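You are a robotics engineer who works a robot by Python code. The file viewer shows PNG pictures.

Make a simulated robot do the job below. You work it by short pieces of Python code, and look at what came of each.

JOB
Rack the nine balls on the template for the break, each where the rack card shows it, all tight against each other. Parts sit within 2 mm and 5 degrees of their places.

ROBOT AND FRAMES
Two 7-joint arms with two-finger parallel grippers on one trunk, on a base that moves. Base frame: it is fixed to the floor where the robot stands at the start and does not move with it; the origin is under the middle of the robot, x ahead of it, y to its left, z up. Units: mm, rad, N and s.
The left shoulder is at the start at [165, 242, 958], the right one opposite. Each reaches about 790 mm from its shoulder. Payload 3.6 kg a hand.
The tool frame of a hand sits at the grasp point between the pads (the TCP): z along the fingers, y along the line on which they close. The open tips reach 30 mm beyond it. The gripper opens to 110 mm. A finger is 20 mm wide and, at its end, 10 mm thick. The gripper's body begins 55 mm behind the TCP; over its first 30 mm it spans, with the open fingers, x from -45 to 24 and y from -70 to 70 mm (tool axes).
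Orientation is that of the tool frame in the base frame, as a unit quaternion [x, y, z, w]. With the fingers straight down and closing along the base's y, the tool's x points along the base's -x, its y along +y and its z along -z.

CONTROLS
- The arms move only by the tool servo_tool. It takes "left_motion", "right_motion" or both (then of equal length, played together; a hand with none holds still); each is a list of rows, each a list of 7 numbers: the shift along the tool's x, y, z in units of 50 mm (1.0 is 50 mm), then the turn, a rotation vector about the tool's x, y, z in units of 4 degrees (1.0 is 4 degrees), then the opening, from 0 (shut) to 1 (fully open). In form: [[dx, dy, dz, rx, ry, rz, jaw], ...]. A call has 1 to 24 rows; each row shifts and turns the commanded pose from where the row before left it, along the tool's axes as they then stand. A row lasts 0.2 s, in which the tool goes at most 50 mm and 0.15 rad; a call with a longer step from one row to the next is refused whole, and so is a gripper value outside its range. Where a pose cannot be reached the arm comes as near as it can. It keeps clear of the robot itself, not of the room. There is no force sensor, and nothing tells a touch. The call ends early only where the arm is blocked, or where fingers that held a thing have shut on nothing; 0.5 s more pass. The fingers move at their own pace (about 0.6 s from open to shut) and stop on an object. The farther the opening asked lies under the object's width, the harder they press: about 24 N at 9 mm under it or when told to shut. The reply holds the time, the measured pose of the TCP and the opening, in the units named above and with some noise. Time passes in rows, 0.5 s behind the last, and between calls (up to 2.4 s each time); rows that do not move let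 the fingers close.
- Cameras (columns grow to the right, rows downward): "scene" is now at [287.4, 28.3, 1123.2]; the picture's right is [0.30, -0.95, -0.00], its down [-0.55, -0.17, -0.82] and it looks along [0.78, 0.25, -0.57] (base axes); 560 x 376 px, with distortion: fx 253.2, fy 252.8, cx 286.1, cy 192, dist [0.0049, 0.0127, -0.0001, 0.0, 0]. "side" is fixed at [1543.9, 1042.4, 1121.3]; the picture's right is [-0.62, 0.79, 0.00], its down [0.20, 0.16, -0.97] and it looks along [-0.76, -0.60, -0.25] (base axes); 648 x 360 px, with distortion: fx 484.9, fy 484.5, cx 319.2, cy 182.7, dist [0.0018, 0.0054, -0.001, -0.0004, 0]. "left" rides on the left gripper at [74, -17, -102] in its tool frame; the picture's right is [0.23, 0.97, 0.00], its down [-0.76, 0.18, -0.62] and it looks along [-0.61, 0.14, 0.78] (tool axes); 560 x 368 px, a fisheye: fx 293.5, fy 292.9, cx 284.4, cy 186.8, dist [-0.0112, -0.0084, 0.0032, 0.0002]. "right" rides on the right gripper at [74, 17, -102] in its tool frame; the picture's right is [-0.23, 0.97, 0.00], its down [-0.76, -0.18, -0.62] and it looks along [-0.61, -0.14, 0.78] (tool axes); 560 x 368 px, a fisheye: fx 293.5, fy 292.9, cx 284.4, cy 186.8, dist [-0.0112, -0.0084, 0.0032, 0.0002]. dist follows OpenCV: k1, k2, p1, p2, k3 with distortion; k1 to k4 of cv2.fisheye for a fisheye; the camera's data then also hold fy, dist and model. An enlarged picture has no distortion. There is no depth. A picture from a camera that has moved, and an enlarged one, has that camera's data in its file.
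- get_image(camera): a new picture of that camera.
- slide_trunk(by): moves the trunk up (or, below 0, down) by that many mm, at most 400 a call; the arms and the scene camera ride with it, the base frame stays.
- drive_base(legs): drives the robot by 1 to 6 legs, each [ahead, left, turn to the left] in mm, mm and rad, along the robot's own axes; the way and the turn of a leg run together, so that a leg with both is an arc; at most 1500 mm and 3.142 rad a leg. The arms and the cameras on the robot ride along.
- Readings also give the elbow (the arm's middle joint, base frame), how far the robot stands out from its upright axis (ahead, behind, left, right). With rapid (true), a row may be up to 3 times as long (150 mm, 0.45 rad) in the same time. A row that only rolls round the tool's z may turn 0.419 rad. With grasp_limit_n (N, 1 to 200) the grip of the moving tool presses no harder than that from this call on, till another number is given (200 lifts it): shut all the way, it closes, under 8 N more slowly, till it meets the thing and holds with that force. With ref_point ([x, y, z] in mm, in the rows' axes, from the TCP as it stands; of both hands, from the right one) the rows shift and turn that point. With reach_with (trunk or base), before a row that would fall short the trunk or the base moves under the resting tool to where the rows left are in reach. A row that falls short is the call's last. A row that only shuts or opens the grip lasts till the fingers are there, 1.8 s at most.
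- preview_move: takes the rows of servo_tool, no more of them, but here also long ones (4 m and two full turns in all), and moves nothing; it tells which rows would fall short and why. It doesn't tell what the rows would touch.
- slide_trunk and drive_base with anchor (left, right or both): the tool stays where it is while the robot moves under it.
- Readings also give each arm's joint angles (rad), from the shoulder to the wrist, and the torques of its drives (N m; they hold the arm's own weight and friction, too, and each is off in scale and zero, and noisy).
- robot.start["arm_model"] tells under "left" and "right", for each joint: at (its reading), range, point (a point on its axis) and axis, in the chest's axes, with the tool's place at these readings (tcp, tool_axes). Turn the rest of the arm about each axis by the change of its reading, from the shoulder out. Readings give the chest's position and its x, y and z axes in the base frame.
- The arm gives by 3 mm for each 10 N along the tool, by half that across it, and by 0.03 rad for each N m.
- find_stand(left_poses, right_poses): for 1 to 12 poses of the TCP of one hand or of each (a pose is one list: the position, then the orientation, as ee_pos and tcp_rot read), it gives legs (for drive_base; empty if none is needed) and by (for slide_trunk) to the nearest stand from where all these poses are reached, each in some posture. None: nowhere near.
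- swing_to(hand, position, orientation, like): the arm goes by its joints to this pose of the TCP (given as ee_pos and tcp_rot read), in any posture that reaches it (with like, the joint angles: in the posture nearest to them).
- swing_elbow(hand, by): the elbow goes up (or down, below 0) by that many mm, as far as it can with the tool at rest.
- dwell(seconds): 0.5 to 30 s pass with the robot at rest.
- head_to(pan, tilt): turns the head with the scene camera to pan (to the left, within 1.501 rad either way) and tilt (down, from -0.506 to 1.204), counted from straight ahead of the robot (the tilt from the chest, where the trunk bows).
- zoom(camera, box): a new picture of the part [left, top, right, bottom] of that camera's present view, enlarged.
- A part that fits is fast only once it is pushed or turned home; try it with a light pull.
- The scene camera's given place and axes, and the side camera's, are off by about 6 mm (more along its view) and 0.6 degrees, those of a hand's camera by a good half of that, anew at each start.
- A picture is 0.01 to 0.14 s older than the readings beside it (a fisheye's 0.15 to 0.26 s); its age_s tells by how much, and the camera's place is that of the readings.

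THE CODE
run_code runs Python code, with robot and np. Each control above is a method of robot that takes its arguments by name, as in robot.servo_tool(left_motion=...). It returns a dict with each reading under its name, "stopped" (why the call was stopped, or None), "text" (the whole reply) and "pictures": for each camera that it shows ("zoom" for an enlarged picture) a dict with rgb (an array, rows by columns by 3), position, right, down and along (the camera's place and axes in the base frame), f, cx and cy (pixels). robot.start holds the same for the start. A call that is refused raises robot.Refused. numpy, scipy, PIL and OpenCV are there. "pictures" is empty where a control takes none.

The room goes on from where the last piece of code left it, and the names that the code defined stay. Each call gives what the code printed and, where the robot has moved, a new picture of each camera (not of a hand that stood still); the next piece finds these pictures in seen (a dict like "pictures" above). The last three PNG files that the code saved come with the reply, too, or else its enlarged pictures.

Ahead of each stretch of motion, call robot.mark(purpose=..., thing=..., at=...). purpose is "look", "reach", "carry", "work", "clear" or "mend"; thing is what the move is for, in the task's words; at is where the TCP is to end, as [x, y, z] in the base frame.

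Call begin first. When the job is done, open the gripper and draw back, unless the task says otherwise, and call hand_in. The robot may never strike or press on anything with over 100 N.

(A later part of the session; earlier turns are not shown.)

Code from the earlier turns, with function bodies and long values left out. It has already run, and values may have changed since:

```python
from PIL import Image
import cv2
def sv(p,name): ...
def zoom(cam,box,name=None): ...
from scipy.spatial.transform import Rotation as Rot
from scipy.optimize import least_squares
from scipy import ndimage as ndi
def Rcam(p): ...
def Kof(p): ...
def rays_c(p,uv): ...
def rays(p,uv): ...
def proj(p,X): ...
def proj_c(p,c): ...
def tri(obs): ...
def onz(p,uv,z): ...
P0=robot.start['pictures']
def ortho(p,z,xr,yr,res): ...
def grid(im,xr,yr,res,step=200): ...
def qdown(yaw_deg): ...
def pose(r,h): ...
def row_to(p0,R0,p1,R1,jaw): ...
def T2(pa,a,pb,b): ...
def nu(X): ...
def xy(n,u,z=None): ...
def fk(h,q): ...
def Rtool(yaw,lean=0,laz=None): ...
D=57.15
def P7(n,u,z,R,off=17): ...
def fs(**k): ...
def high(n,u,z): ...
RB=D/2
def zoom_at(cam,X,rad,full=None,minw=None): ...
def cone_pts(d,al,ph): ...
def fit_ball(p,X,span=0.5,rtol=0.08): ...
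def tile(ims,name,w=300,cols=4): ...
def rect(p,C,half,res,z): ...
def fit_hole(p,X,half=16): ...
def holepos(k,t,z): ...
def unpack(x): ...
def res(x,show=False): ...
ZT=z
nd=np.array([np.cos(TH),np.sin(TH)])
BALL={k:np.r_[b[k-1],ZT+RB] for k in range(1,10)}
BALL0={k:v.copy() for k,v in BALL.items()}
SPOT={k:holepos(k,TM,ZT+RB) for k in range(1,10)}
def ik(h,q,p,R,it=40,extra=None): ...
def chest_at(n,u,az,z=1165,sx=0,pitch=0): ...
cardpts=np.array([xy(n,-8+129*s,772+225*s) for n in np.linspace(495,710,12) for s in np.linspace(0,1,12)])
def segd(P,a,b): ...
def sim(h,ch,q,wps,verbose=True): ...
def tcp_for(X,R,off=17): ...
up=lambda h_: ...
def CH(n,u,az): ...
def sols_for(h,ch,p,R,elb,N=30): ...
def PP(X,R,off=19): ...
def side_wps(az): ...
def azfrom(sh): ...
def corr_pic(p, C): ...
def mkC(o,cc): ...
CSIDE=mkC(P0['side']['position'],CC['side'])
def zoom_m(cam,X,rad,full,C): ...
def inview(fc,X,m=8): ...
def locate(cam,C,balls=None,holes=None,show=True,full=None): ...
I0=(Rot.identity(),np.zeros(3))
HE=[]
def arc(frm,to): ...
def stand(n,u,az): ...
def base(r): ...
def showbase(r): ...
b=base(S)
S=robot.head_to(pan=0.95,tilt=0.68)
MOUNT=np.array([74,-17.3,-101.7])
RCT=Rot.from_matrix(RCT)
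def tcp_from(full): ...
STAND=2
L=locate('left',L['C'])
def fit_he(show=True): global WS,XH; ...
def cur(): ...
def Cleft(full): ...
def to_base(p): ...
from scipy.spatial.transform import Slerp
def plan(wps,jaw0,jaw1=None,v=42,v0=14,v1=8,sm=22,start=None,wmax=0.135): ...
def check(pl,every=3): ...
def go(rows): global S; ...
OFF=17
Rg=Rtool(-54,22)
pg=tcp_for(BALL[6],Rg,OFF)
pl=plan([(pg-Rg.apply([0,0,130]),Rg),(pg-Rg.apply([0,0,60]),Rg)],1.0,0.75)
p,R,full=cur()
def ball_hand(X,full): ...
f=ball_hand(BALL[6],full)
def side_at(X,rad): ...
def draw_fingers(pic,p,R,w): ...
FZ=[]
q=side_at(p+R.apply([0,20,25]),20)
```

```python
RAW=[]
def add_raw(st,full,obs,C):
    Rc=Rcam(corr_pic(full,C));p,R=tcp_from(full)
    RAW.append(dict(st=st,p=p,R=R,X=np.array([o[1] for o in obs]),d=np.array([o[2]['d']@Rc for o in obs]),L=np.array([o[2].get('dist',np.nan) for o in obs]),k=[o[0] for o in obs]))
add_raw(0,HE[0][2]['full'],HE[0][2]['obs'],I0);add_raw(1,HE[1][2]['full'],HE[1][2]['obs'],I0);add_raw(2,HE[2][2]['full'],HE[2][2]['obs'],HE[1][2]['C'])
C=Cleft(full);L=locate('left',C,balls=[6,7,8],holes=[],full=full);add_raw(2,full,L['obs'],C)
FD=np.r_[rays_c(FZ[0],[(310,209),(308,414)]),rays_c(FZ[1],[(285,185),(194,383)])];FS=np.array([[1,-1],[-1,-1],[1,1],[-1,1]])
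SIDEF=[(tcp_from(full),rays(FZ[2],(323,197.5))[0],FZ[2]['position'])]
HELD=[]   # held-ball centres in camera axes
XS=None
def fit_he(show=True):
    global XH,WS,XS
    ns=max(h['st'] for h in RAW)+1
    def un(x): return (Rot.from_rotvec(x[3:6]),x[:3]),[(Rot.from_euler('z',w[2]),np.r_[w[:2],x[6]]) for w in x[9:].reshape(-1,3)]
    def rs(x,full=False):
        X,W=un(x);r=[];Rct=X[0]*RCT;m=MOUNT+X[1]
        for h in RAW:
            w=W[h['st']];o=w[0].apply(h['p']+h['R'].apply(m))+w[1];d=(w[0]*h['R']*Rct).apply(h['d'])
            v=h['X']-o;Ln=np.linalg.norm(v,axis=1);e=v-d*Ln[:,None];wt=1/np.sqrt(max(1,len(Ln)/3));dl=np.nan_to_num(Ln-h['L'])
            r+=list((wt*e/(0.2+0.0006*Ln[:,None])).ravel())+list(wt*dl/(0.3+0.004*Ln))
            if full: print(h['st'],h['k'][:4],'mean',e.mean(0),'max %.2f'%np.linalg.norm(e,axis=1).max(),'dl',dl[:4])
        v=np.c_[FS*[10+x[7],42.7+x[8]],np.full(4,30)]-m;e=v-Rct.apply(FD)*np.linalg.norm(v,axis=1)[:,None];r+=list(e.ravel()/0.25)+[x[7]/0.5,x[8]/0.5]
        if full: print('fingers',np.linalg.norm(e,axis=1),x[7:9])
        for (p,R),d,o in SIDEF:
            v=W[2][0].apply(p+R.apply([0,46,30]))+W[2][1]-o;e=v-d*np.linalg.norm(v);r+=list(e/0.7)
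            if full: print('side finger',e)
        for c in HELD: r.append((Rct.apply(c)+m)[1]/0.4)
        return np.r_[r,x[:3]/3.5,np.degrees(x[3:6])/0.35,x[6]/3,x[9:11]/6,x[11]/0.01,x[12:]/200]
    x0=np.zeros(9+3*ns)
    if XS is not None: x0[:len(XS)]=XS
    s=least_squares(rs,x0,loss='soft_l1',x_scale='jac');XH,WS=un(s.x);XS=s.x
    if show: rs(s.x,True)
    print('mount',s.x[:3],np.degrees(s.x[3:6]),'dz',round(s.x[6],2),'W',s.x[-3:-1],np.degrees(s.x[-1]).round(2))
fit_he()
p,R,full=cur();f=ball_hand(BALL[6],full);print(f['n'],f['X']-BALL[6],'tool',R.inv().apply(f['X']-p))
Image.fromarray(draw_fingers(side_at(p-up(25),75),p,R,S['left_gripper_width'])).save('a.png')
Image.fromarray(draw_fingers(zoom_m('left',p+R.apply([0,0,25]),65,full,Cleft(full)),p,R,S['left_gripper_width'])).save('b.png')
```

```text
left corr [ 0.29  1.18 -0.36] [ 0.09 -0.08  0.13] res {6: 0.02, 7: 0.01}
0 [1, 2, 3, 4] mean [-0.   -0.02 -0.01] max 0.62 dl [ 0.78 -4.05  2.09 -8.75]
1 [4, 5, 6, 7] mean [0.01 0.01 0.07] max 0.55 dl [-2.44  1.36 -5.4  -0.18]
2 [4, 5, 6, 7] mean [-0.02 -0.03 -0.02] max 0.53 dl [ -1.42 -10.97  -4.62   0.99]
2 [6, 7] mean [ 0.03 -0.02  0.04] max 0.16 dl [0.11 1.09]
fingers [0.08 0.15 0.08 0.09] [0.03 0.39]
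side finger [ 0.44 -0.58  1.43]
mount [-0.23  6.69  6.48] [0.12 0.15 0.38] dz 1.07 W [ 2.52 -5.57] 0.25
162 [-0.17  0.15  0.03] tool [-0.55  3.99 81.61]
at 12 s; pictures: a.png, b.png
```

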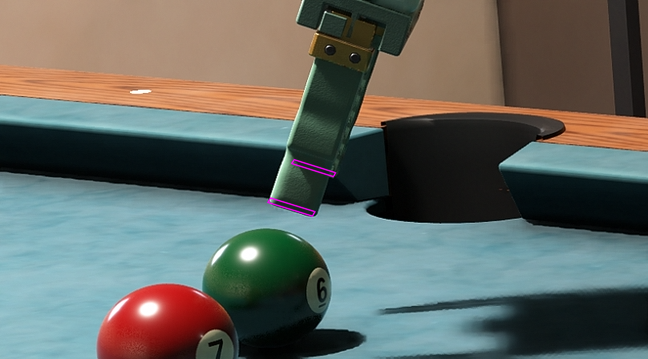

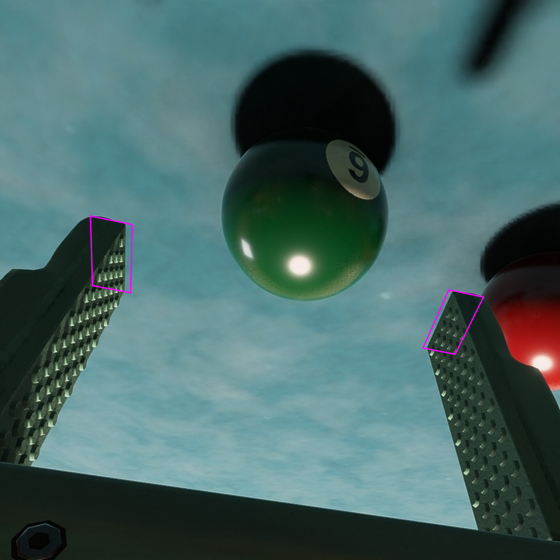

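```python
def grip(rows):
    global S
    rows=rows+[[0,0,0,0,0,0,rows[-1][6]],[0,0,0,0,0,0,0.0]]
    if len(rows)>24:
        if not go(rows[:len(rows)-12]): return False
        rows=rows[len(rows)-12:]
    S=robot.servo_tool(left_motion=rows,grasp_limit_n=12)
    print('grip',S['t'],S['left_gripper_width'],S['stopped'],S['text'].split('head pan')[-1].split('\n')[1:],np.array(S['left_joint angles']))
    return (not S['stopped']) and 52<S['left_gripper_width']<59
def held(guess=None):
    p,R,full=cur();f=ball_hand(p+R.apply([0,0,OFF] if guess is None else guess),full);o=R.inv().apply(f['X']-p)
    print('held: n',f['n'],'in tool',o,'at',nu(f['X']));return o,f
robot.mark(purpose='reach',thing='6 ball',at=to_base(pg))
ok=grip(plan([(pg,Rg)],0.75,v1=6)[0])
ob,f=held();Image.fromarray(f['vis']).save('a.png')
Rp=Rtool(12,36);pp=SPOT[6]-Rp.apply(ob)
pl=plan([(pg+up(75),Rg),(xy(900,290,905),Rtool(-30,26)),(xy(1010,70,890),Rtool(-5,32)),(pp+up(55),Rp),(pp+up(10),Rp)],0.0);check(pl,2)
```

```text
grip 15.7 56.4 None [] [ 1.56  0.63 -1.91  1.47 -2.35  1.06 -2.33]
held: n 186 in tool [ 0.28 -0.4  13.21] at [728.41 460.83 790.85]
0 [726. 457. 817.] [ 1.59  0.64 -1.91  1.49 -2.34  1.08 -2.34] err 0 elb [ 726.  140. 1116.] card 121 116 278 cam 284
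2 [738. 446. 879.] [ 1.72  0.72 -1.9   1.61 -2.29  1.2  -2.38] err 0 elb [ 737.  120. 1152.] card 156 146 274 cam 257
4 [796. 390. 890.] [ 1.76  0.9  -1.92  1.67 -2.31  1.2  -2.36] err 0 elb [ 750.   64. 1159.] card 174 139 228 cam 210
6 [856. 333. 899.] [ 1.78  1.06 -1.93  1.66 -2.31  1.19 -2.38] err 0 elb [ 753.   14. 1162.] card 195 137 198 cam 172
8 [909. 271. 903.] [ 1.79  1.2  -1.93  1.63 -2.31  1.16 -2.4 ] err 0 elb [ 748.  -31. 1162.] card 198 143 183 cam 150
10 [946. 197. 899.] [ 1.78  1.36 -1.94  1.62 -2.35  1.13 -2.37] err 0 elb [ 736.  -77. 1159.] card 201 151 172 cam 142
12 [983. 124. 894.] [ 1.77  1.47 -1.95  1.55 -2.35  1.06 -2.35] err 0 elb [ 723. -110. 1156.] card 202 175 189 cam 158
14 [1016.   49.  886.] [ 1.74  1.55 -1.97  1.44 -2.31  0.97 -2.33] err 0 elb [ 711. -133. 1154.] card 202 210 224 cam 189
16 [1038.  -29.  871.] [ 1.7   1.6  -2.01  1.3  -2.23  0.83 -2.3 ] err 0 elb [ 703. -147. 1152.] card 202 243 261 cam 221
18 [1057.  -95.  853.] [ 1.64  1.58 -2.09  1.11 -2.06  0.67 -2.29] err 0 elb [ 705. -143. 1149.] card 202 266 295 cam 254
20 [1060. -108.  818.] [ 1.53  1.48 -2.18  0.97 -1.87  0.49 -2.22] err 0 elb [ 717. -120. 1138.] card 201 255 293 cam 254
21 [1060. -109.  810.] [ 1.49  1.46 -2.2   0.95 -1.82  0.45 -2.22] err 0 elb [ 719. -115. 1134.] card 201 250 291 cam 253
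22 every row is in reach
at 16 s; pictures: scene, left, side, a.png
```

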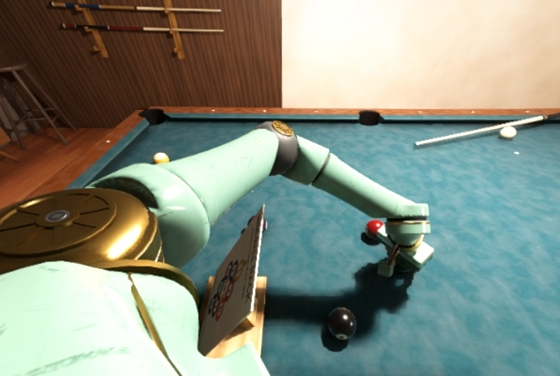

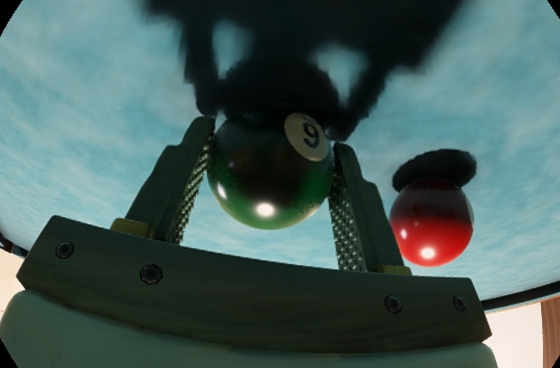

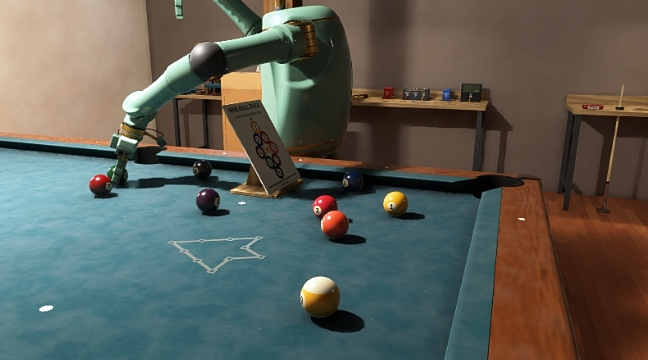

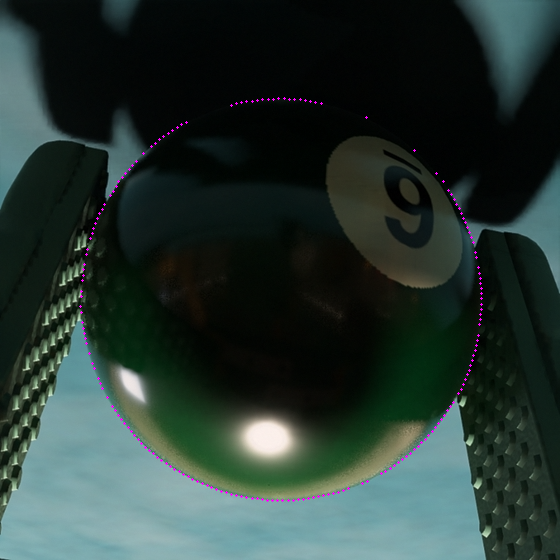

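```python
print('grasp tcp err',cur()[0]-pg)
robot.mark(purpose='carry',thing='6 ball',at=to_base(pp))
go(pl[0]);del BALL[6]
def hover(k,ob,holes=None,balls=None):
    p,R,full=cur();C=Cleft(full);L=locate('left',C,balls=balls,holes=holes,full=full)
    if len(L['obs'])>=2: add_raw(STAND,full,L['obs'],C)
    X=p+R.apply(ob)
    fh=fit_ball(zoom_m('left',X,40,full,L['C']),X,span=0.3);fsd=fit_ball(side_at(fh['X'],50),fh['X'],span=0.25,rtol=0.03)
    Xt,e=tri([(fh['o'],fh['d']),(fsd['o'],fsd['d'])])
    print('hand',nu(fh['X']-SPOT[k]),fh['n'],'side',nu(fsd['X']-SPOT[k]),fsd['n'],'tri',nu(Xt-SPOT[k]),np.array(e),'angle',np.degrees(np.arccos(fh['d']@fsd['d'])).round(),'model',nu(X-SPOT[k]),'in tool',R.inv().apply(Xt-p))
    tile([fh['vis'],fsd['vis']],'a.png',w=450)
    return Xt,p,R
Xt,p,R=hover(6,ob);print('tcp err',p-pl[1][-1])
```

```text
grasp tcp err [ 1.14  2.81 -1.76]
!! stopped in row 7 (left hand): the held thing left the tool; the commanded pose is now the measured one ['stopped in row 7 (left hand): the held thing left the tool; the commanded pose is now the measured one']
t 17.6 tcp [835.84 350.2  897.72] w 31.5 q [ 1.78  1.02 -1.92  1.67 -2.32  1.21 -2.37] elbow [ 751.   29. 1162.] chest z 1167.2
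left corr [-0.9  -1.11 -0.54] [-0.02  0.04 -0.04] res {7: 0.0}
hand [-226.4   471.12   90.85] 25 side [-245.92  490.62   90.91] 52 tri [-227.56  470.97   93.9 ] [2.13 2.13] angle 94.0 model [-227.96  462.94   96.48] in tool [-3.51 -6.46 17.72]
tcp err [ -84.48 -503.21   87.77]
at 18 s; pictures: scene, left, side, a.png
```

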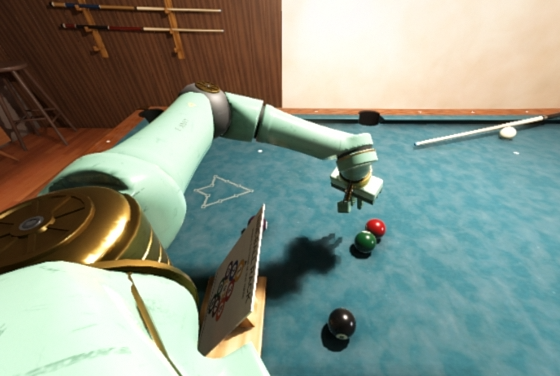

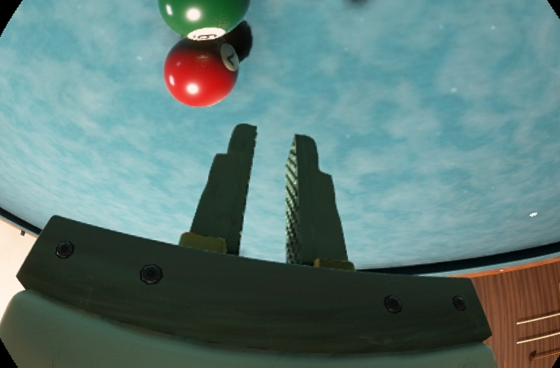

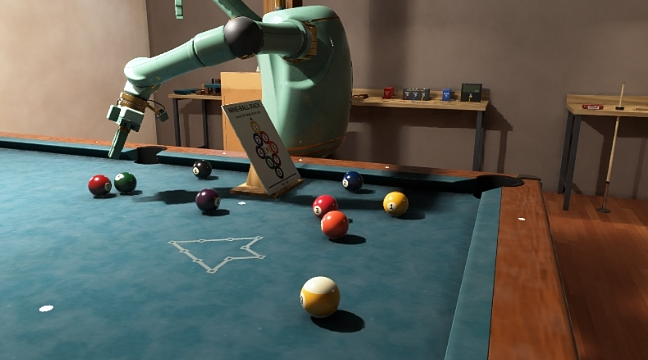

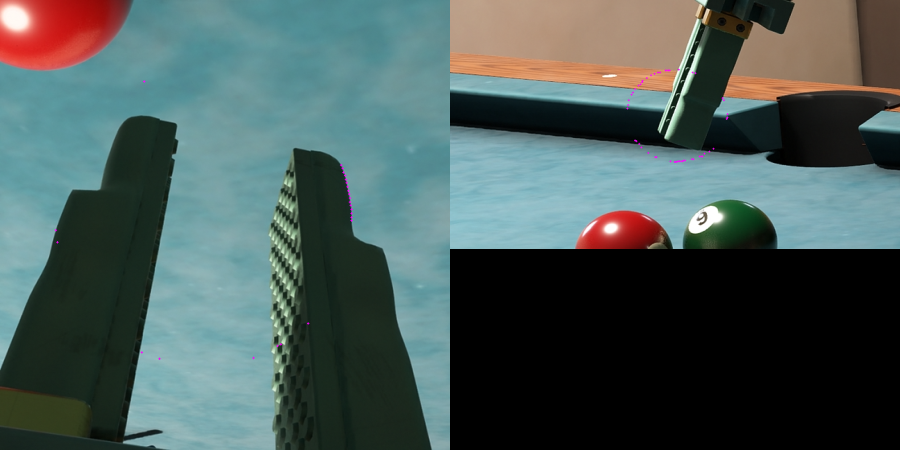

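```python
def find_side(k,guess,span=0.6):
    f=fit_ball(side_at(guess,60),guess,span=span);X=f['o']+f['d']*(ZT+RB-f['o'][2])/f['d'][2];return X,f
sdc=corr_pic(robot.get_image(camera='side')['pictures']['side'],CSIDE)
sv(sdc,'a.png');sv(robot.get_image(camera='scene')['pictures']['scene'],'b.png')
sv(side_at(BALL[7]+up(30),130),'c.png')
print(nu(onz(sdc,[(125,182),(100,185)],ZT+RB)),nu(BALL0[6]),nu(BALL0[7]))
print(S['text'])
```

```text
[[781.99 387.81 789.19]
 [831.92 425.56 789.19]] [727.82 464.29 789.19] [832.29 422.24 789.19]
t: 17.6
left_ee_pos: [898.1, -94.6, 896.8]
left_tcp_rot: [0.187, 0.959, -0.037, 0.209]
left_gripper_width: 31.5
left_joint angles: [1.778, 1.018, -1.923, 1.674, -2.318, 1.206, -2.374]
left_joint torques: [14.33, -0.43, 7.19, -0.45, -0.2, -0.06, -0.04]
left_elbow: [726.2, 188.7, 1161.2]
right_ee_pos: [509.7, -322.0, 1268.6]
right_tcp_rot: [0.323, 0.946, 0.001, 0.001]
right_gripper_width: 109.8
right_joint angles: [2.539, 0.281, -1.667, 1.471, -1.599, 2.213, -2.697]
right_joint torques: [11.8, 0.56, 4.9, -4.93, 0.01, 0.13, -0.03]
right_elbow: [261.9, -453.0, 1383.5]
left joints allow a turn about the tool's z of: [0.698, -5.76]
trunk travel left (down, up): [-280.0, 484.0]
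robot x, y, heading: [214.6, -35.9, -0.658]
stands out: [605.0, 316.0, 565.0, 365.0]
chest position: [262.7, -72.9, 1167.2]
chest axes: [[0.7797, -0.6034, -0.1671], [0.6121, 0.7908, 0.0001], [0.132, -0.1023, 0.9859]]
head pan, tilt: [0.948, 0.682]
stopped in row 7 (left hand): the held thing left the tool; the commanded pose is now the measured one
at 19 s; pictures: a.png, b.png, c.png
```

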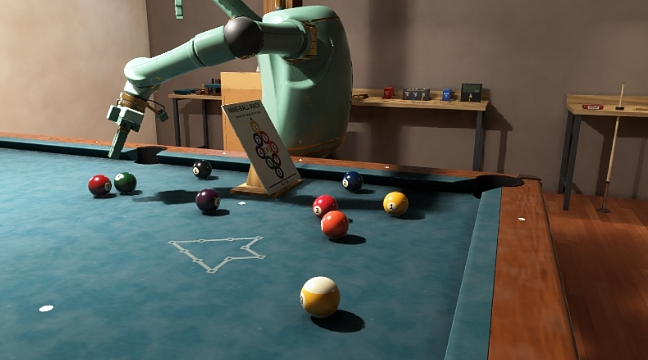

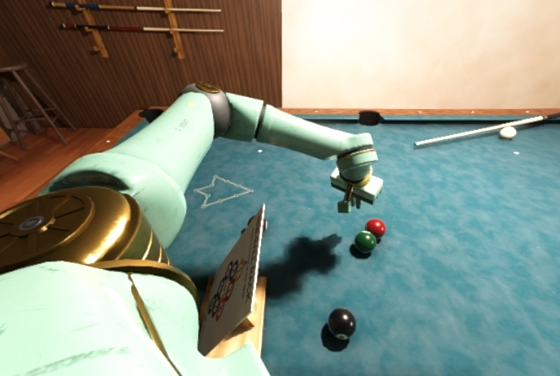

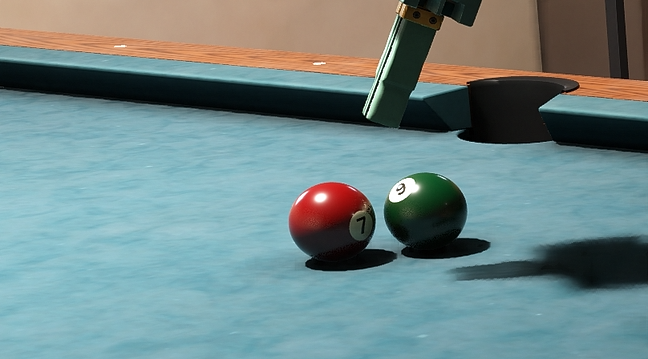

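```python
for k,g in ((6,xy(782,388,ZT+RB)),(7,xy(832,425.5,ZT+RB))):
    BALL[k],f=find_side(k,g,0.3);print(k,f['n'],nu(BALL[k]))
CMD=cur()[:2]
def advance(rows):
    global CMD
    p,R=CMD
    for r in rows: p=p+R.apply(np.array(r[:3])*50);R=R*Rot.from_rotvec(np.radians(np.array(r[3:6])*4))
    CMD=(p,R)
def go(rows,**kw):
    global S,CMD
    n=len(rows);parts=[rows] if n<=24 else [rows[:n//2],rows[n//2:]]
    for part in parts:
        S=robot.servo_tool(left_motion=part,**kw);tail=S['text'].split('head pan')[-1].split('\n')[1:];advance(part)
        if S['stopped'] or any(t.strip() for t in tail): print('!!',S['stopped'],tail)
        if S['stopped']: CMD=cur()[:2];break
    p,R,_=cur();w=WS[STAND]
    print('t',S['t'],'tcp',nu(p),'err',nu(p-CMD[0]),np.degrees((R*CMD[1].inv()).magnitude()).round(2),'w',S['left_gripper_width'],'q',np.array(S['left_joint angles']),'elbow',nu(w[0].apply(S['left_elbow'])+w[1]).round(),'chest z',S['chest position'][2])
    if S['stopped']: raise RuntimeError('stopped: '+str(S['stopped']))
still=lambda j,n=1:[[0,0,0,0,0,0,j]]*n
OFF=12
Rg=Rtool(-42,20);pg=tcp_for(BALL[6],Rg,OFF)
pl=plan([(pg-Rg.apply([0,0,80]),Rg),(pg,Rg)],0.75,v=22,v1=6,sm=10,start=CMD);check(pl,2)
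robot.mark(purpose='mend',thing='6 ball',at=to_base(pg))
go(pl[0]+still(0.75)+still(0.0),grasp_limit_n=200)
ob,f=held()
go(plan([(CMD[0]+up(8),CMD[1])],0.0,v=4,v1=4,start=CMD)[0])
ob,f=held(ob);Image.fromarray(f['vis']).save('a.png')
```

```text
6 184 [786.88 382.13 789.19]
7 194 [836.01 422.1  789.19]
0 [824. 352. 894.] [ 1.77  1.01 -1.93  1.69 -2.32  1.22 -2.36] err 0 elb [ 752.   31. 1161.] card 188 135 205 cam 182
2 [785. 358. 882.] [ 1.76  0.97 -1.94  1.77 -2.34  1.25 -2.3 ] err 0 elb [ 752.   42. 1158.] card 181 129 203 cam 187
4 [770. 367. 852.] [ 1.69  0.92 -1.94  1.73 -2.36  1.2  -2.26] err 0 elb [ 750.   59. 1144.] card 163 114 205 cam 203
6 [779. 375. 816.] [ 1.61  0.86 -1.93  1.61 -2.35  1.12 -2.25] err 0 elb [ 746.   74. 1125.] card 141 98 212 cam 226
8 [784. 379. 800.] [ 1.57  0.83 -1.93  1.55 -2.35  1.08 -2.25] err 0 elb [ 743.   81. 1116.] card 130 91 217 cam 238
9 every row is in reach
t 22.1 tcp [783.62 378.64 799.66] err [-0.21 -0.74 -0.8 ] 0.29 w 55.8 q [ 1.57  0.84 -1.92  1.56 -2.36  1.09 -2.25] elbow [ 743.   79. 1115.] chest z 1167.2
held: n 193 in tool [ 1.04 -0.42  9.62] at [785.09 380.49 790.27]
t 22.9 tcp [783.47 379.07 808.22] err [-0.36 -0.32 -0.25] 0.37 w 55.8 q [ 1.58  0.84 -1.92  1.57 -2.35  1.1  -2.26] elbow [ 745.   75. 1120.] chest z 1167.2
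held: n 197 in tool [ 1.03 -0.43  9.65] at [784.95 380.92 798.8 ]
at 23 s; pictures: scene, left, side, a.png
```

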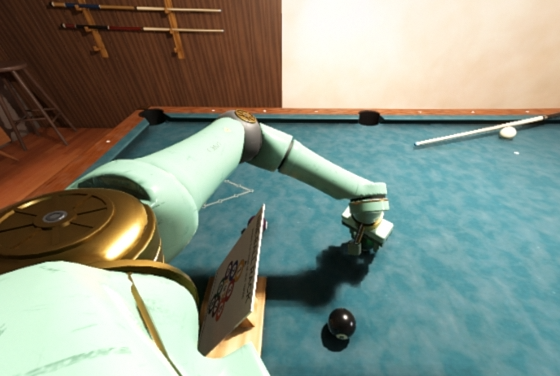

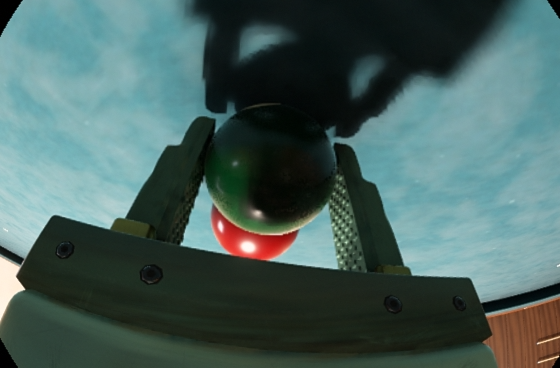

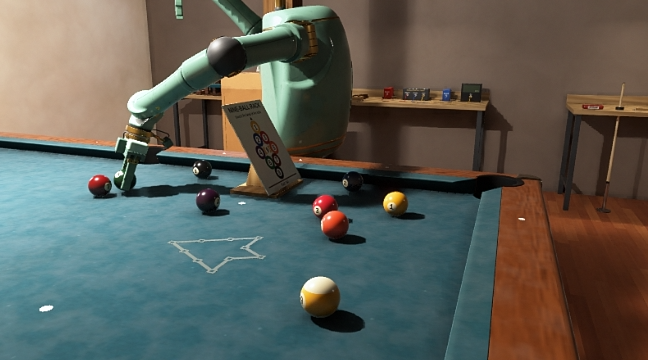

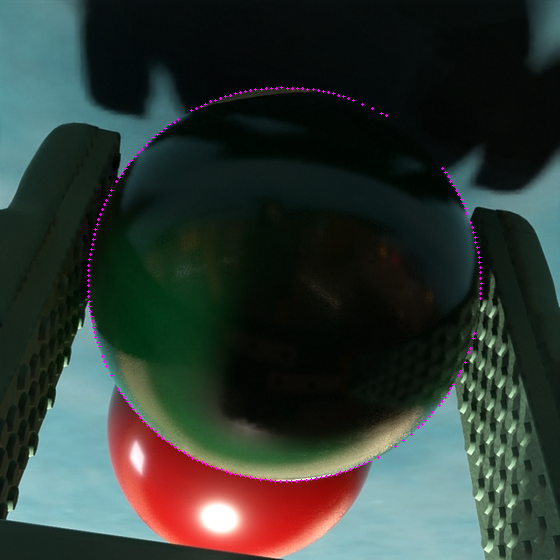

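```python
def plan(wps,jaw0,jaw1=None,v=32,v0=6,v1=5,acc=7,sm=18,start=None,wmax=0.135,jat=None):
    p0,R0=CMD if start is None else start
    P=np.array([p0]+[w[0] for w in wps]);Rs=Rot.concatenate([R0]+[w[1] for w in wps]);k=v/wmax
    seg=np.maximum(np.maximum(np.linalg.norm(np.diff(P,axis=0),axis=1),k*(Rs[:-1].inv()*Rs[1:]).magnitude()),1e-3);s=np.r_[0,np.cumsum(seg)]
    ss=np.linspace(0,s[-1],max(int(s[-1]),20));Pd=np.stack([np.interp(ss,s,P[:,i]) for i in range(3)],1);Q=Slerp(s,Rs)(np.clip(ss,0,s[-1])).as_quat()
    for i in range(1,len(Q)):
        if Q[i]@Q[i-1]<0: Q[i]*=-1
    A=np.c_[Pd,Q]
    if len(wps)>1 and sm>0:
        sg=sm/(ss[1]-ss[0]);m=min(int(4*sg),len(A)-1);Ap=np.r_[2*A[0]-A[m:0:-1],A,2*A[-1]-A[-2:-m-2:-1]];B=ndi.gaussian_filter1d(Ap,sg,axis=0,mode='nearest')[m:-m];B[0]=A[0];B[-1]=A[-1];A=B
    Rd=Rot.from_quat(A[:,3:]);sl=np.r_[0,np.cumsum(np.maximum(np.maximum(np.linalg.norm(np.diff(A[:,:3],axis=0),axis=1),k*(Rd[:-1].inv()*Rd[1:]).magnitude()),1e-6))]
    n=1
    while True:
        i=np.arange(n);st=np.minimum(v,np.minimum(v0+acc*i,v1+acc*(n-1-i)))
        if st.sum()>=sl[-1]: break
        n+=1
    sv_=np.clip(np.cumsum(st)*sl[-1]/st.sum(),0,sl[-1]);Pn=np.stack([np.interp(sv_,sl,A[:,i]) for i in range(3)],1);Rn=Slerp(sl,Rd)(sv_)
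    rows=[];p,R=p0,R0
    for i in range(n):
        j=jaw0 if (jaw1 is None or i<(min(4,n//2) if jat is None else jat)) else jaw1
        rows.append([float(x) for x in row_to(p,R,Pn[i],Rn[i],j)]);p,R=Pn[i],Rn[i]
    return rows,Pn,Rn
def boxd(q,lo,hi): return np.linalg.norm(np.maximum(0,np.maximum(np.array(lo)-q,q-np.array(hi))))
def hand_gap(p,R,w,X):
    q=R.inv().apply(X-p);qa=q*[1,np.sign(q[1]) or 1,1]
    return min(boxd(qa,[-10,w/2,8],[10,w/2+11,30]),boxd(qa,[-11,w/2,-55],[11,w/2+17,8]),boxd(q,[-45,-70,-85],[24,70,-55]),boxd(q,[-48,-70,-190],[48,70,-85]),np.linalg.norm(q-[82,-12,-106])-24)-RB
def gaps(pl,w,ob=None,skip=()):
    _,Pn,Rn=pl;P=np.r_[[CMD[0]],Pn];Rs=Rot.concatenate([CMD[1],Rn]);tt=np.linspace(0,len(Pn),4*len(Pn)+1);Ri=Slerp(np.arange(len(P)),Rs)(tt);Pi=np.stack([np.interp(tt,np.arange(len(P)),P[:,i]) for i in range(3)],1);out={}
    for k,X in BALL.items():
        if k in skip: continue
        g=min(hand_gap(Pi[i],Ri[i],w,X) for i in range(len(tt)));gb=99 if ob is None else np.linalg.norm(Pi+Ri.apply(ob)-X,axis=1).min()-D
        if min(g,gb)<30: out[k]=(round(float(g),1),round(float(gb),1))
    print('gaps (hand, held ball)',out)
del BALL[6]
ob=np.array([0,0,11.3]);Rp=Rtool(12,36);pp=SPOT[6]-Rp.apply(ob)
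pl=plan([(CMD[0]+xy(0,-14,58),Rg),(xy(905,265,875),Rtool(-28,26)),(xy(1005,70,868),Rtool(-5,32)),(pp+up(45),Rp),(pp+up(9),Rp)],0.0,v=35);check(pl,3);gaps(pl,57,ob)
```

```text
0 [784. 378. 814.] [ 1.59  0.85 -1.92  1.59 -2.34  1.11 -2.27] err 0 elb [ 745.   76. 1123.] card 138 97 215 cam 230
3 [795. 356. 865.] [ 1.71  0.96 -1.93  1.71 -2.33  1.21 -2.32] err 0 elb [ 752.   44. 1149.] card 173 120 200 cam 191
6 [874. 291. 873.] [ 1.72  1.15 -1.93  1.66 -2.34  1.14 -2.34] err 0 elb [ 750.  -13. 1152.] card 196 120 168 cam 154
9 [934. 208. 873.] [ 1.71  1.32 -1.93  1.62 -2.36  1.07 -2.31] err 0 elb [ 739.  -66. 1151.] card 200 134 158 cam 143
12 [981. 116. 870.] [ 1.68  1.46 -1.94  1.54 -2.36  0.99 -2.27] err 0 elb [ 723. -109. 1151.] card 202 168 181 cam 158
15 [1021.   21.  861.] [ 1.64  1.55 -1.96  1.39 -2.29  0.86 -2.25] err 0 elb [ 710. -134. 1151.] card 202 215 229 cam 195
18 [1051.  -75.  848.] [ 1.58  1.57 -2.03  1.15 -2.1   0.68 -2.25] err 0 elb [ 706. -140. 1148.] card 202 256 282 cam 242
21 [1061. -108.  812.] [ 1.45  1.46 -2.12  0.95 -1.84  0.47 -2.23] err 0 elb [ 718. -116. 1134.] card 201 251 292 cam 254
22 [1061. -108.  807.] [ 1.43  1.45 -2.13  0.93 -1.81  0.45 -2.23] err 0 elb [ 720. -113. 1131.] card 201 249 291 cam 254
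23 every row is in reach
gaps (hand, held ball) {7: (25.7, 7.0)}
at 23 s; pictures: scene, side
```

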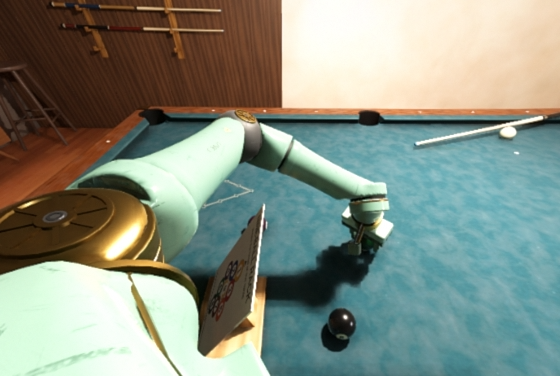

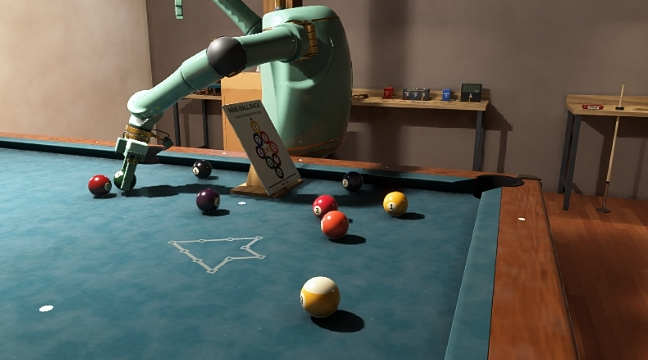

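```python
robot.mark(purpose='carry',thing='6 ball',at=to_base(pp))
go(pl[0]);held(ob)
Xt,p,R=hover(6,ob)
sv(side_at(SPOT[6]+up(20),110),'b.png')
```

```text
t 28.0 tcp [1060.21 -108.99  806.76] err [-1.24 -0.61 -0.57] 0.28 w 55.8 q [ 1.47  1.45 -2.18  0.93 -1.79  0.43 -2.22] elbow [ 719. -114. 1132.] chest z 1167.2
held: n 179 in tool [ 1.07 -0.41  9.7 ] at [1065.04 -109.56  798.3 ]
left corr [ 3.76  4.13 -0.56] [-0.24 -0.12 -0.05] res {9: 0.02, 'h7': 0.14, 'h8': 0.1, 'h4': 0.01, 'h2': 0.05}
hand [ 1.9  -2.4   8.51] 178 side [ 2.   -3.34  7.74] 183 tri [ 2.49 -3.08  8.05] [0.52 0.52] angle 137.0 model [-1.21 -0.58  8.45] in tool [-3.11  1.67 14.06]
at 28 s; pictures: scene, left, side, a.png, b.png
```

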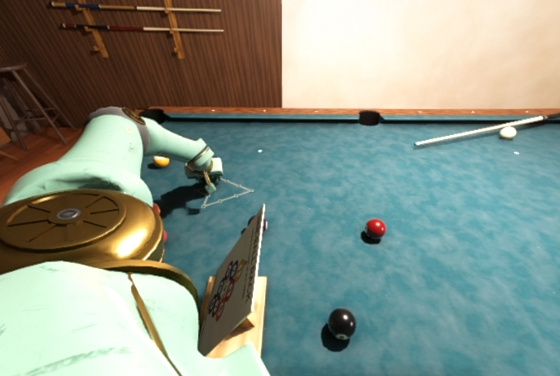

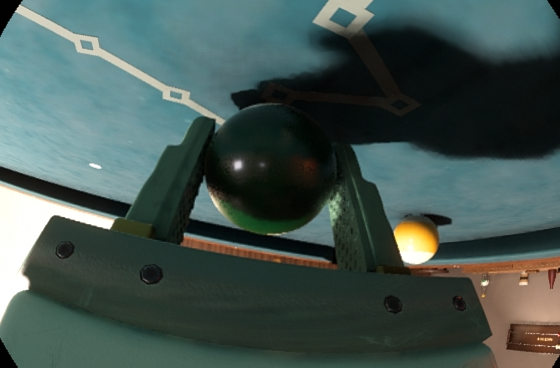

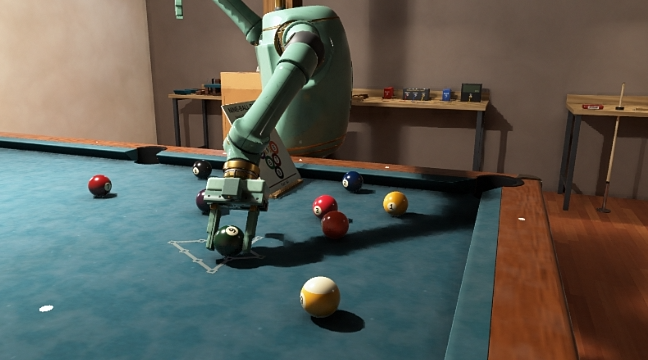

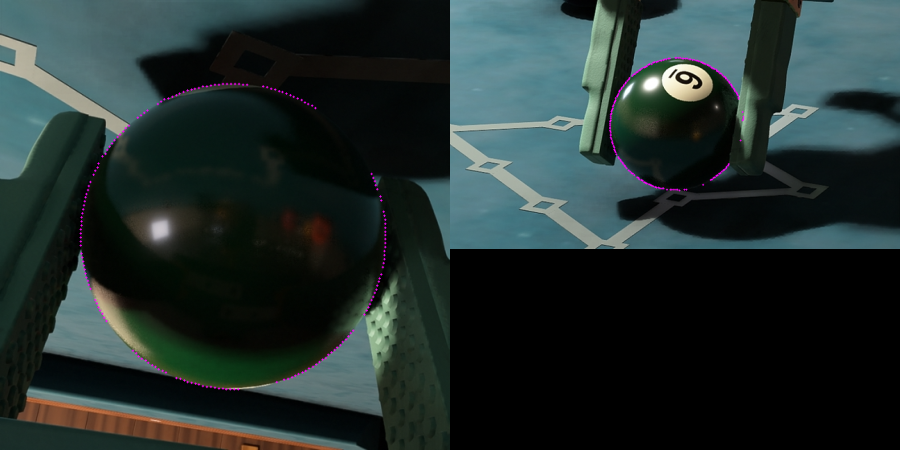

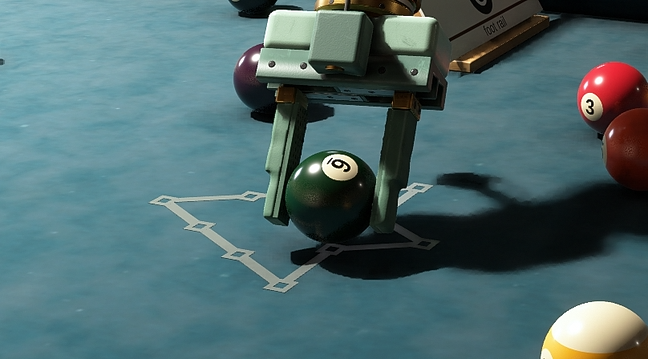

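```python
def fit_hole(p,X,half=16):
    im,Pw=rect(p,X,half,0.1,X[2]);fl=cv2.GaussianBlur(im.astype(np.float32),(0,0),2);res=[]
    c=int(half/0.1);sub=slice(max(0,c-130),c+130)
    for g in (fl[...,0],(fl[...,0]+2)/(fl[...,1]+fl[...,2]+8)):
        lo,hi=np.percentile(g[sub,sub],25),np.percentile(g[sub,sub],88);m=g<(lo+hi)/2
        lab,nl=ndi.label(m);edge=set(np.r_[lab[0],lab[-1],lab[:,0],lab[:,-1]]);ar=np.bincount(lab.ravel())*0.01
        for l in np.where((ar>35)&(ar<62))[0]:
            if l==0 or l in edge: continue
            mk=ndi.binary_fill_holes(lab==l);rr,cc=np.nonzero(mk);fill=np.mean((np.abs(rr-rr.mean())<37)&(np.abs(cc-cc.mean())<37))
            if fill>0.975: res.append((abs(mk.sum()*0.01-48),mk))
    if not res: return dict(ok=False,vis=im)
    mk=res[0][1] if res[0][0]<4 else min(res,key=lambda t:t[0])[1]
    C=Pw[mk].mean(0);d=C-p['position'];d/=np.linalg.norm(d)
    im=im.copy();im[mk^ndi.binary_erosion(mk,iterations=2)]=(255,0,255)
    return dict(ok=True,d=d,o=p['position'].copy(),X=C,area=mk.sum()*0.01,vis=im)
RAW.pop()
Xt,p,R=hover(6,ob);print(nu(p-CMD[0]))
Ls=locate('side',CSIDE,balls=[1,2,9,7]);tile(Ls['vs'],'b.png',w=200,cols=6)
```

```text
left corr [ 3.86  4.14 -0.39] [-0.24 -0.05 -0.05] res {9: 0.02, 'h7': 0.07, 'h8': 0.06, 'h6': 0.08, 'h4': 0.03, 'h2': 0.03}
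hand [ 1.95 -2.4   8.57] 181 side [ 2.02 -3.35  7.74] 185 tri [ 2.57 -3.1   8.08] [0.54 0.54] angle 137.0 model [-1.21 -0.58  8.45] in tool [-3.2   1.68 14.08]
[-1.24 -0.61 -0.57]
side corr [ 0.08 -0.1   0.08] [ 0.01  0.01 -0.  ] res {1: 0.04, 2: 0.07, 9: 0.05, 7: 0.04, 'h1': 0.03, 'h3': 0.04, 'hR': 0.09, 'h8': 0.07, 'h6': 0.02, 'hL': 0.03, 'h4': 0.04, 'h2': 0.06}
at 28 s; pictures: a.png, b.png
```

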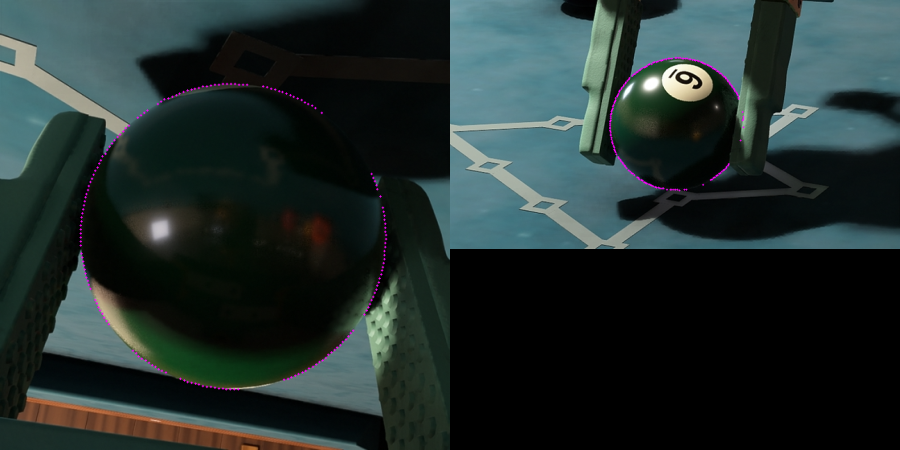

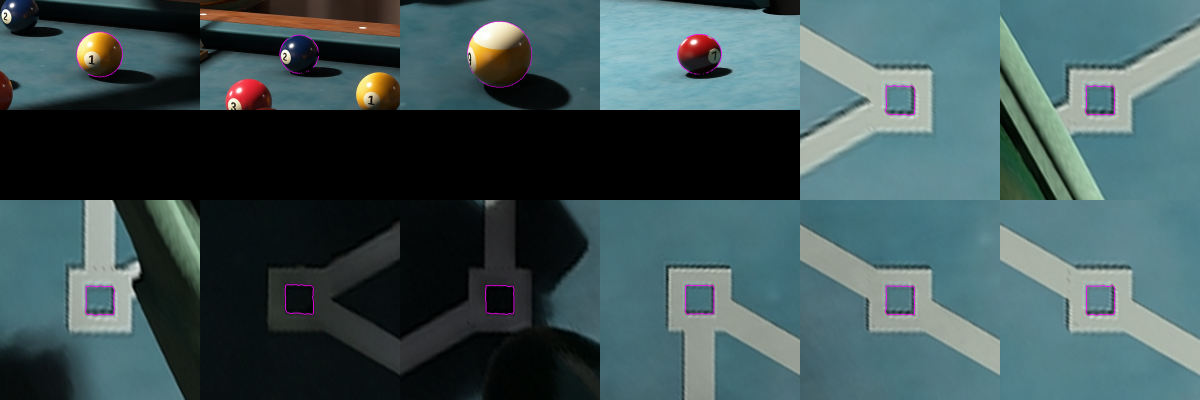

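```python
RAW.pop()
def lower(d):
    d=np.asarray(d,float);R=CMD[1];fr=[(0.55,0.35),(0.35,0.35),(0.1,0.2),(0,0.1)]
    go([list(R.inv().apply(d*[a,a,b])/50)+[0,0,0,0.0] for a,b in fr]+still(0.0))
robot.mark(purpose='carry',thing='6 ball',at=to_base(pp))
lower(xy(-2.0,3.3,-7.6))
Xt,p,R=hover(6,ob)
```

```text
t 29.1 tcp [1058.72 -106.33  799.09] err [-0.73 -1.25 -0.64] 0.37 w 55.8 q [ 1.44  1.43 -2.19  0.93 -1.8   0.41 -2.18] elbow [ 719. -110. 1129.] chest z 1167.2
left corr [ 2.72  3.38 -0.77] [-0.16  0.19  0.02] res {9: 0.01, 'h7': 0.02, 'h8': 0.05, 'h4': 0.08, 'h2': 0.06}
hand [-1.08  0.42  0.19] 193 side [ 1.8  -1.11  0.96] 184 tri [-0.38  0.24 -0.06] [0.03 0.03] angle 137.0 model [-2.68  2.1   0.79] in tool [-1.64  1.35 13.54]
at 29 s; pictures: scene, left, side, a.png
```

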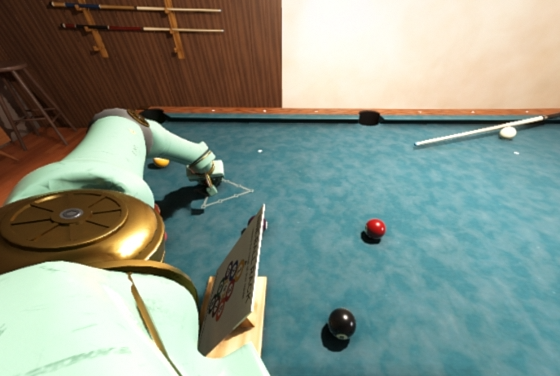

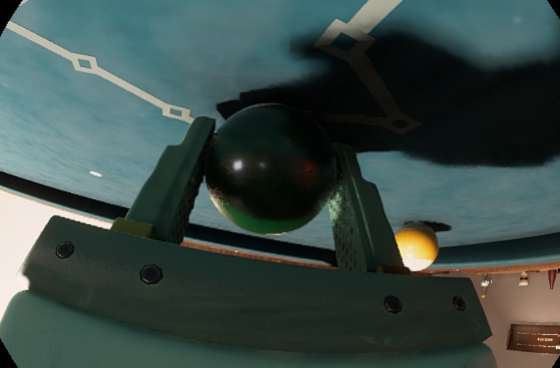

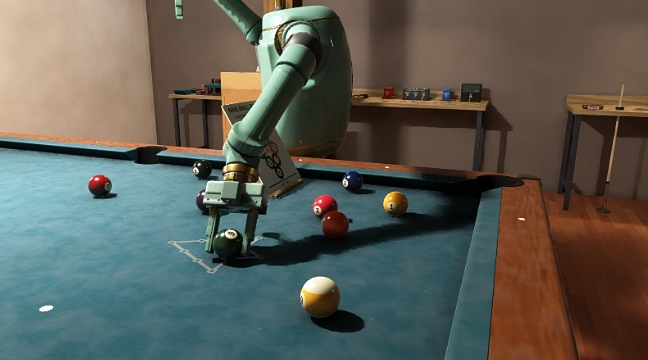

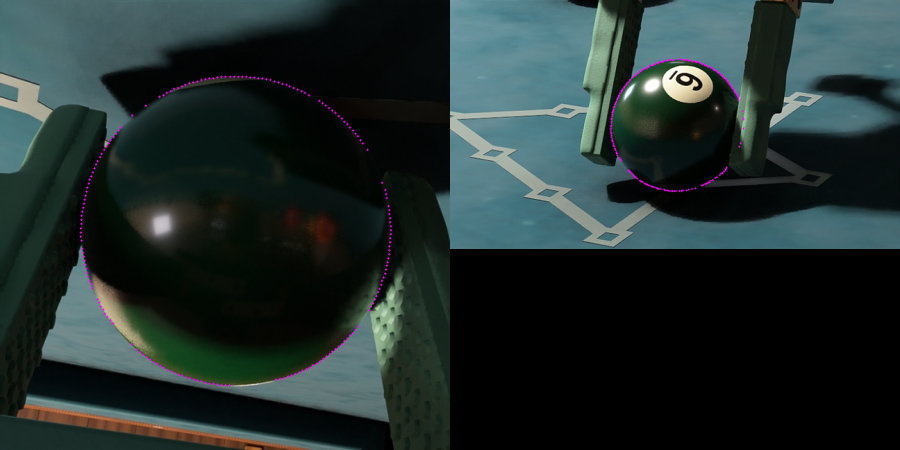

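```python
def seated(k):
    X,f=find_side(k,SPOT[k],0.25);print('ball',k,'off',nu(X-SPOT[k])[:2],f['n']);return X
robot.mark(purpose='clear',thing='6 ball',at=to_base(CMD[0]+up(60)))
go(still(0.60));BALL[6]=seated(6)
RAW[3]['skip']=True;RAW=[h for h in RAW if not h.get('skip')];RAW=[h for h in RAW if len(h['k'])>1];fit_he()
p,R,full=cur();CMD=(p,R)
Rg=Rtool(-44,22);pg=tcp_for(BALL[7],Rg,13)
pl=plan([(CMD[0]+xy(-20,4,68),CMD[1]),(xy(985,110,880),Rtool(-8,30)),(xy(890,290,885),Rtool(-30,25)),(pg-Rg.apply([0,0,85]),Rg),(pg-Rg.apply([0,0,50]),Rg)],0.62,0.75,v=42,acc=10,v0=8);check(pl,3);gaps(pl,66)
```

```text
t 29.7 tcp [1059.15 -106.12  799.57] err [-0.3  -1.04 -0.16] 0.33 w 66.5 q [ 1.44  1.43 -2.19  0.93 -1.8   0.41 -2.18] elbow [ 719. -110. 1129.] chest z 1167.2
ball 6 off [0.14 0.04] 193
0 [1, 2, 3, 4] mean [0.01 0.   0.07] max 0.87 dl [-0.92 -5.55  0.71 -9.55]
1 [4, 5, 6, 7] mean [ 0.03 -0.    0.37] max 2.05 dl [-4.71 -1.64 -6.08 -1.22]
2 [4, 5, 6, 7] mean [-0.28 -0.34  0.04] max 2.21 dl [ -3.89 -14.2   -5.32  -0.15]
2 [9, 'h7', 'h8', 'h4'] mean [ 0.02  0.07 -0.24] max 1.04 dl [1.44 0.   0.   0.  ]
fingers [0.09 0.18 0.01 0.19] [-0.04  0.07]
side finger [-0.14 -0.02  0.44]
mount [-0.62  6.95  7.52] [0.23 0.08 0.35] dz 0.57 W [ 3.35 -2.05] 0.19
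0 [1059. -108.  806.] [ 1.48  1.46 -2.18  0.97 -1.88  0.45 -2.15] err 0 elb [ 720. -119. 1134.] card 202 251 288 cam 251
3 [1035.  -79.  868.] [ 1.7   1.68 -2.03  1.31 -2.27  0.81 -2.23] err 0 elb [ 691. -169. 1152.] card 203 262 275 cam 231
6 [1004.   37.  876.] [ 1.72  1.58 -1.97  1.5  -2.36  0.98 -2.26] err 0 elb [ 708. -144. 1153.] card 203 206 215 cam 179
9 [964. 150. 881.] [ 1.74  1.42 -1.95  1.59 -2.36  1.08 -2.29] err 0 elb [ 731.  -98. 1154.] card 202 157 172 cam 147
12 [908. 256. 884.] [ 1.75  1.22 -1.94  1.63 -2.33  1.14 -2.34] err 0 elb [ 749.  -38. 1156.] card 199 132 168 cam 147
15 [841. 355. 882.] [ 1.74  0.97 -1.93  1.6  -2.28  1.17 -2.39] err 0 elb [ 754.   38. 1155.] card 181 133 210 cam 191
18 [818. 404. 852.] [ 1.67  0.81 -1.91  1.46 -2.23  1.11 -2.43] err 0 elb [ 746.   88. 1138.] card 149 125 243 cam 236
19 [819. 406. 848.] [ 1.66  0.8  -1.91  1.44 -2.22  1.09 -2.43] err 0 elb [ 745.   90. 1136.] card 146 123 244 cam 239
20 every row is in reach
gaps (hand, held ball) {7: (18.1, 99.0), 6: (4.3, 99.0)}
at 30 s; pictures: scene, left, side, 370_zoom.png
```

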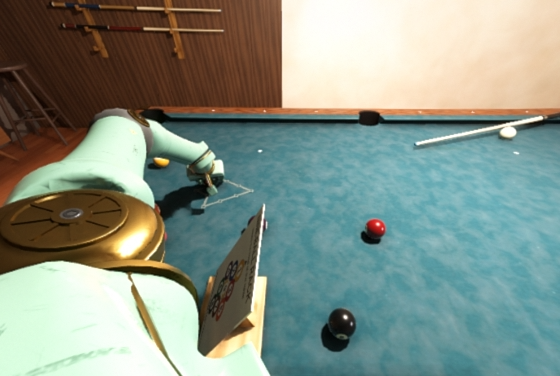

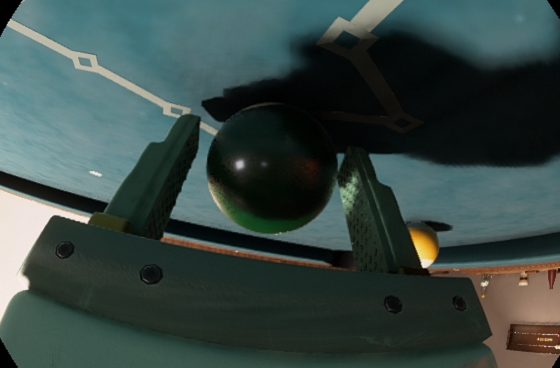

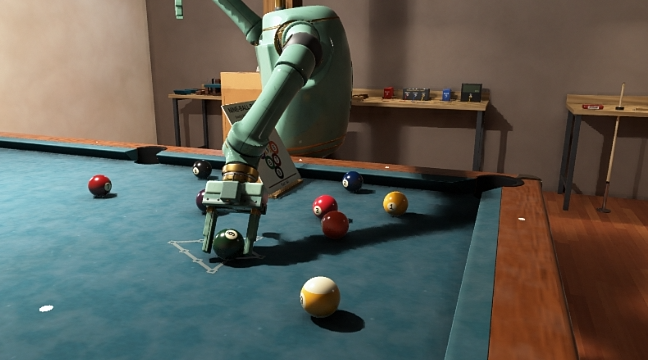

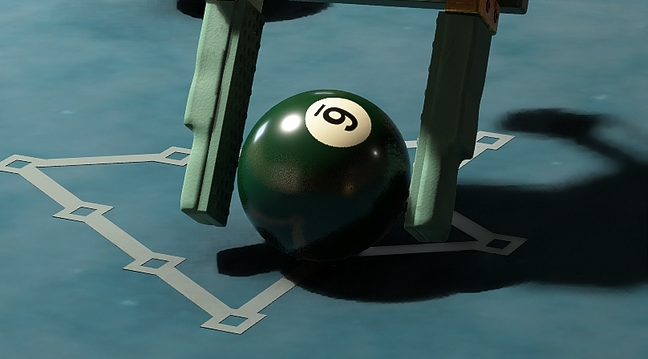

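```python
def pick(k,jaw=0.75,off=12):
    p,R,full=cur();f=ball_hand(BALL[k],full);o=R.inv().apply(f['X']-p);d=o-[0,0,off];print('ball in tool',o,f['n'],'vs map',nu(f['X']-BALL[k]))
    assert f['n']>110 and np.linalg.norm(f['X']-BALL[k])<9
    go(plan([(CMD[0]+CMD[1].apply(d*[1,1,0.5]),CMD[1]),(CMD[0]+CMD[1].apply(d),CMD[1])],jaw,v=20,v0=10,sm=6)[0]+still(jaw)+still(0.0))
    assert 54<S['left_gripper_width']<57.5
    ob,f=held([0,0,off]);del BALL[k];Image.fromarray(f['vis']).resize((280,280)).save('a.png');return ob
robot.mark(purpose='reach',thing='7 ball',at=to_base(pg))
go(pl[0]+still(0.75));seated(6)
ob=pick(7)
Rp=Rtool(10,28);pp=SPOT[7]-Rp.apply(ob)
pl=plan([(CMD[0]+xy(0,-14,62),Rg),(xy(905,265,875),Rtool(-28,24)),(xy(975,70,870),Rtool(-5,27)),(pp+xy(-10,0,45),Rp),(pp+xy(-7,0,8),Rp)],0.0,v=35);check(pl,4);gaps(pl,57,ob)
```

```text
t 34.0 tcp [818.32 407.6  848.33] err [-0.71  1.89  0.73] 0.37 w 82.2 q [ 1.62  0.81 -1.84  1.44 -2.25  1.14 -2.47] elbow [ 741.   86. 1127.] chest z 1165.3
ball 6 off [0.05 0.03] 207
ball in tool [ 3.35  1.24 65.02] 187 vs map [-1.63 -0.95 -2.49]
t 36.5 tcp [833.33 417.45 796.56] err [ 1.38  1.   -0.62] 0.54 w 56.2 q [ 1.51  0.72 -1.82  1.24 -2.21  1.02 -2.5 ] elbow [ 732.  110. 1098.] chest z 1165.3
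held: n 204 in tool [-0.03 -0.3   7.78] at [835.22 419.67 789.34]
0 [832. 415. 803.] [ 1.52  0.73 -1.83  1.27 -2.22  1.03 -2.49] err 0 elb [ 736.  107. 1101.] card 108 94 255 cam 267
4 [851. 366. 863.] [ 1.65  0.93 -1.85  1.49 -2.26  1.15 -2.47] err 0 elb [ 752.   51. 1137.] card 161 123 220 cam 207
8 [912. 246. 874.] [ 1.68  1.24 -1.86  1.61 -2.31  1.15 -2.4 ] err 0 elb [ 748.  -44. 1146.] card 197 130 167 cam 146
12 [958. 118. 871.] [ 1.66  1.49 -1.87  1.61 -2.33  1.1  -2.33] err 0 elb [ 723. -118. 1150.] card 201 162 172 cam 138
16 [985. -13. 857.] [ 1.62  1.67 -1.92  1.51 -2.25  0.95 -2.32] err 0 elb [ 692. -168. 1153.] card 201 223 227 cam 173
20 [ 999. -108.  820.] [ 1.58  1.69 -2.07  1.3  -2.04  0.71 -2.3 ] err 0 elb [ 686. -176. 1151.] card 201 263 271 cam 210
22 [1000. -109.  804.] [ 1.56  1.65 -2.13  1.25 -1.99  0.63 -2.26] err 0 elb [ 694. -166. 1147.] card 201 258 267 cam 207
23 every row is in reach
gaps (hand, held ball) {6: (19.1, 7.7)}
at 37 s; pictures: scene, left, side, a.png
```

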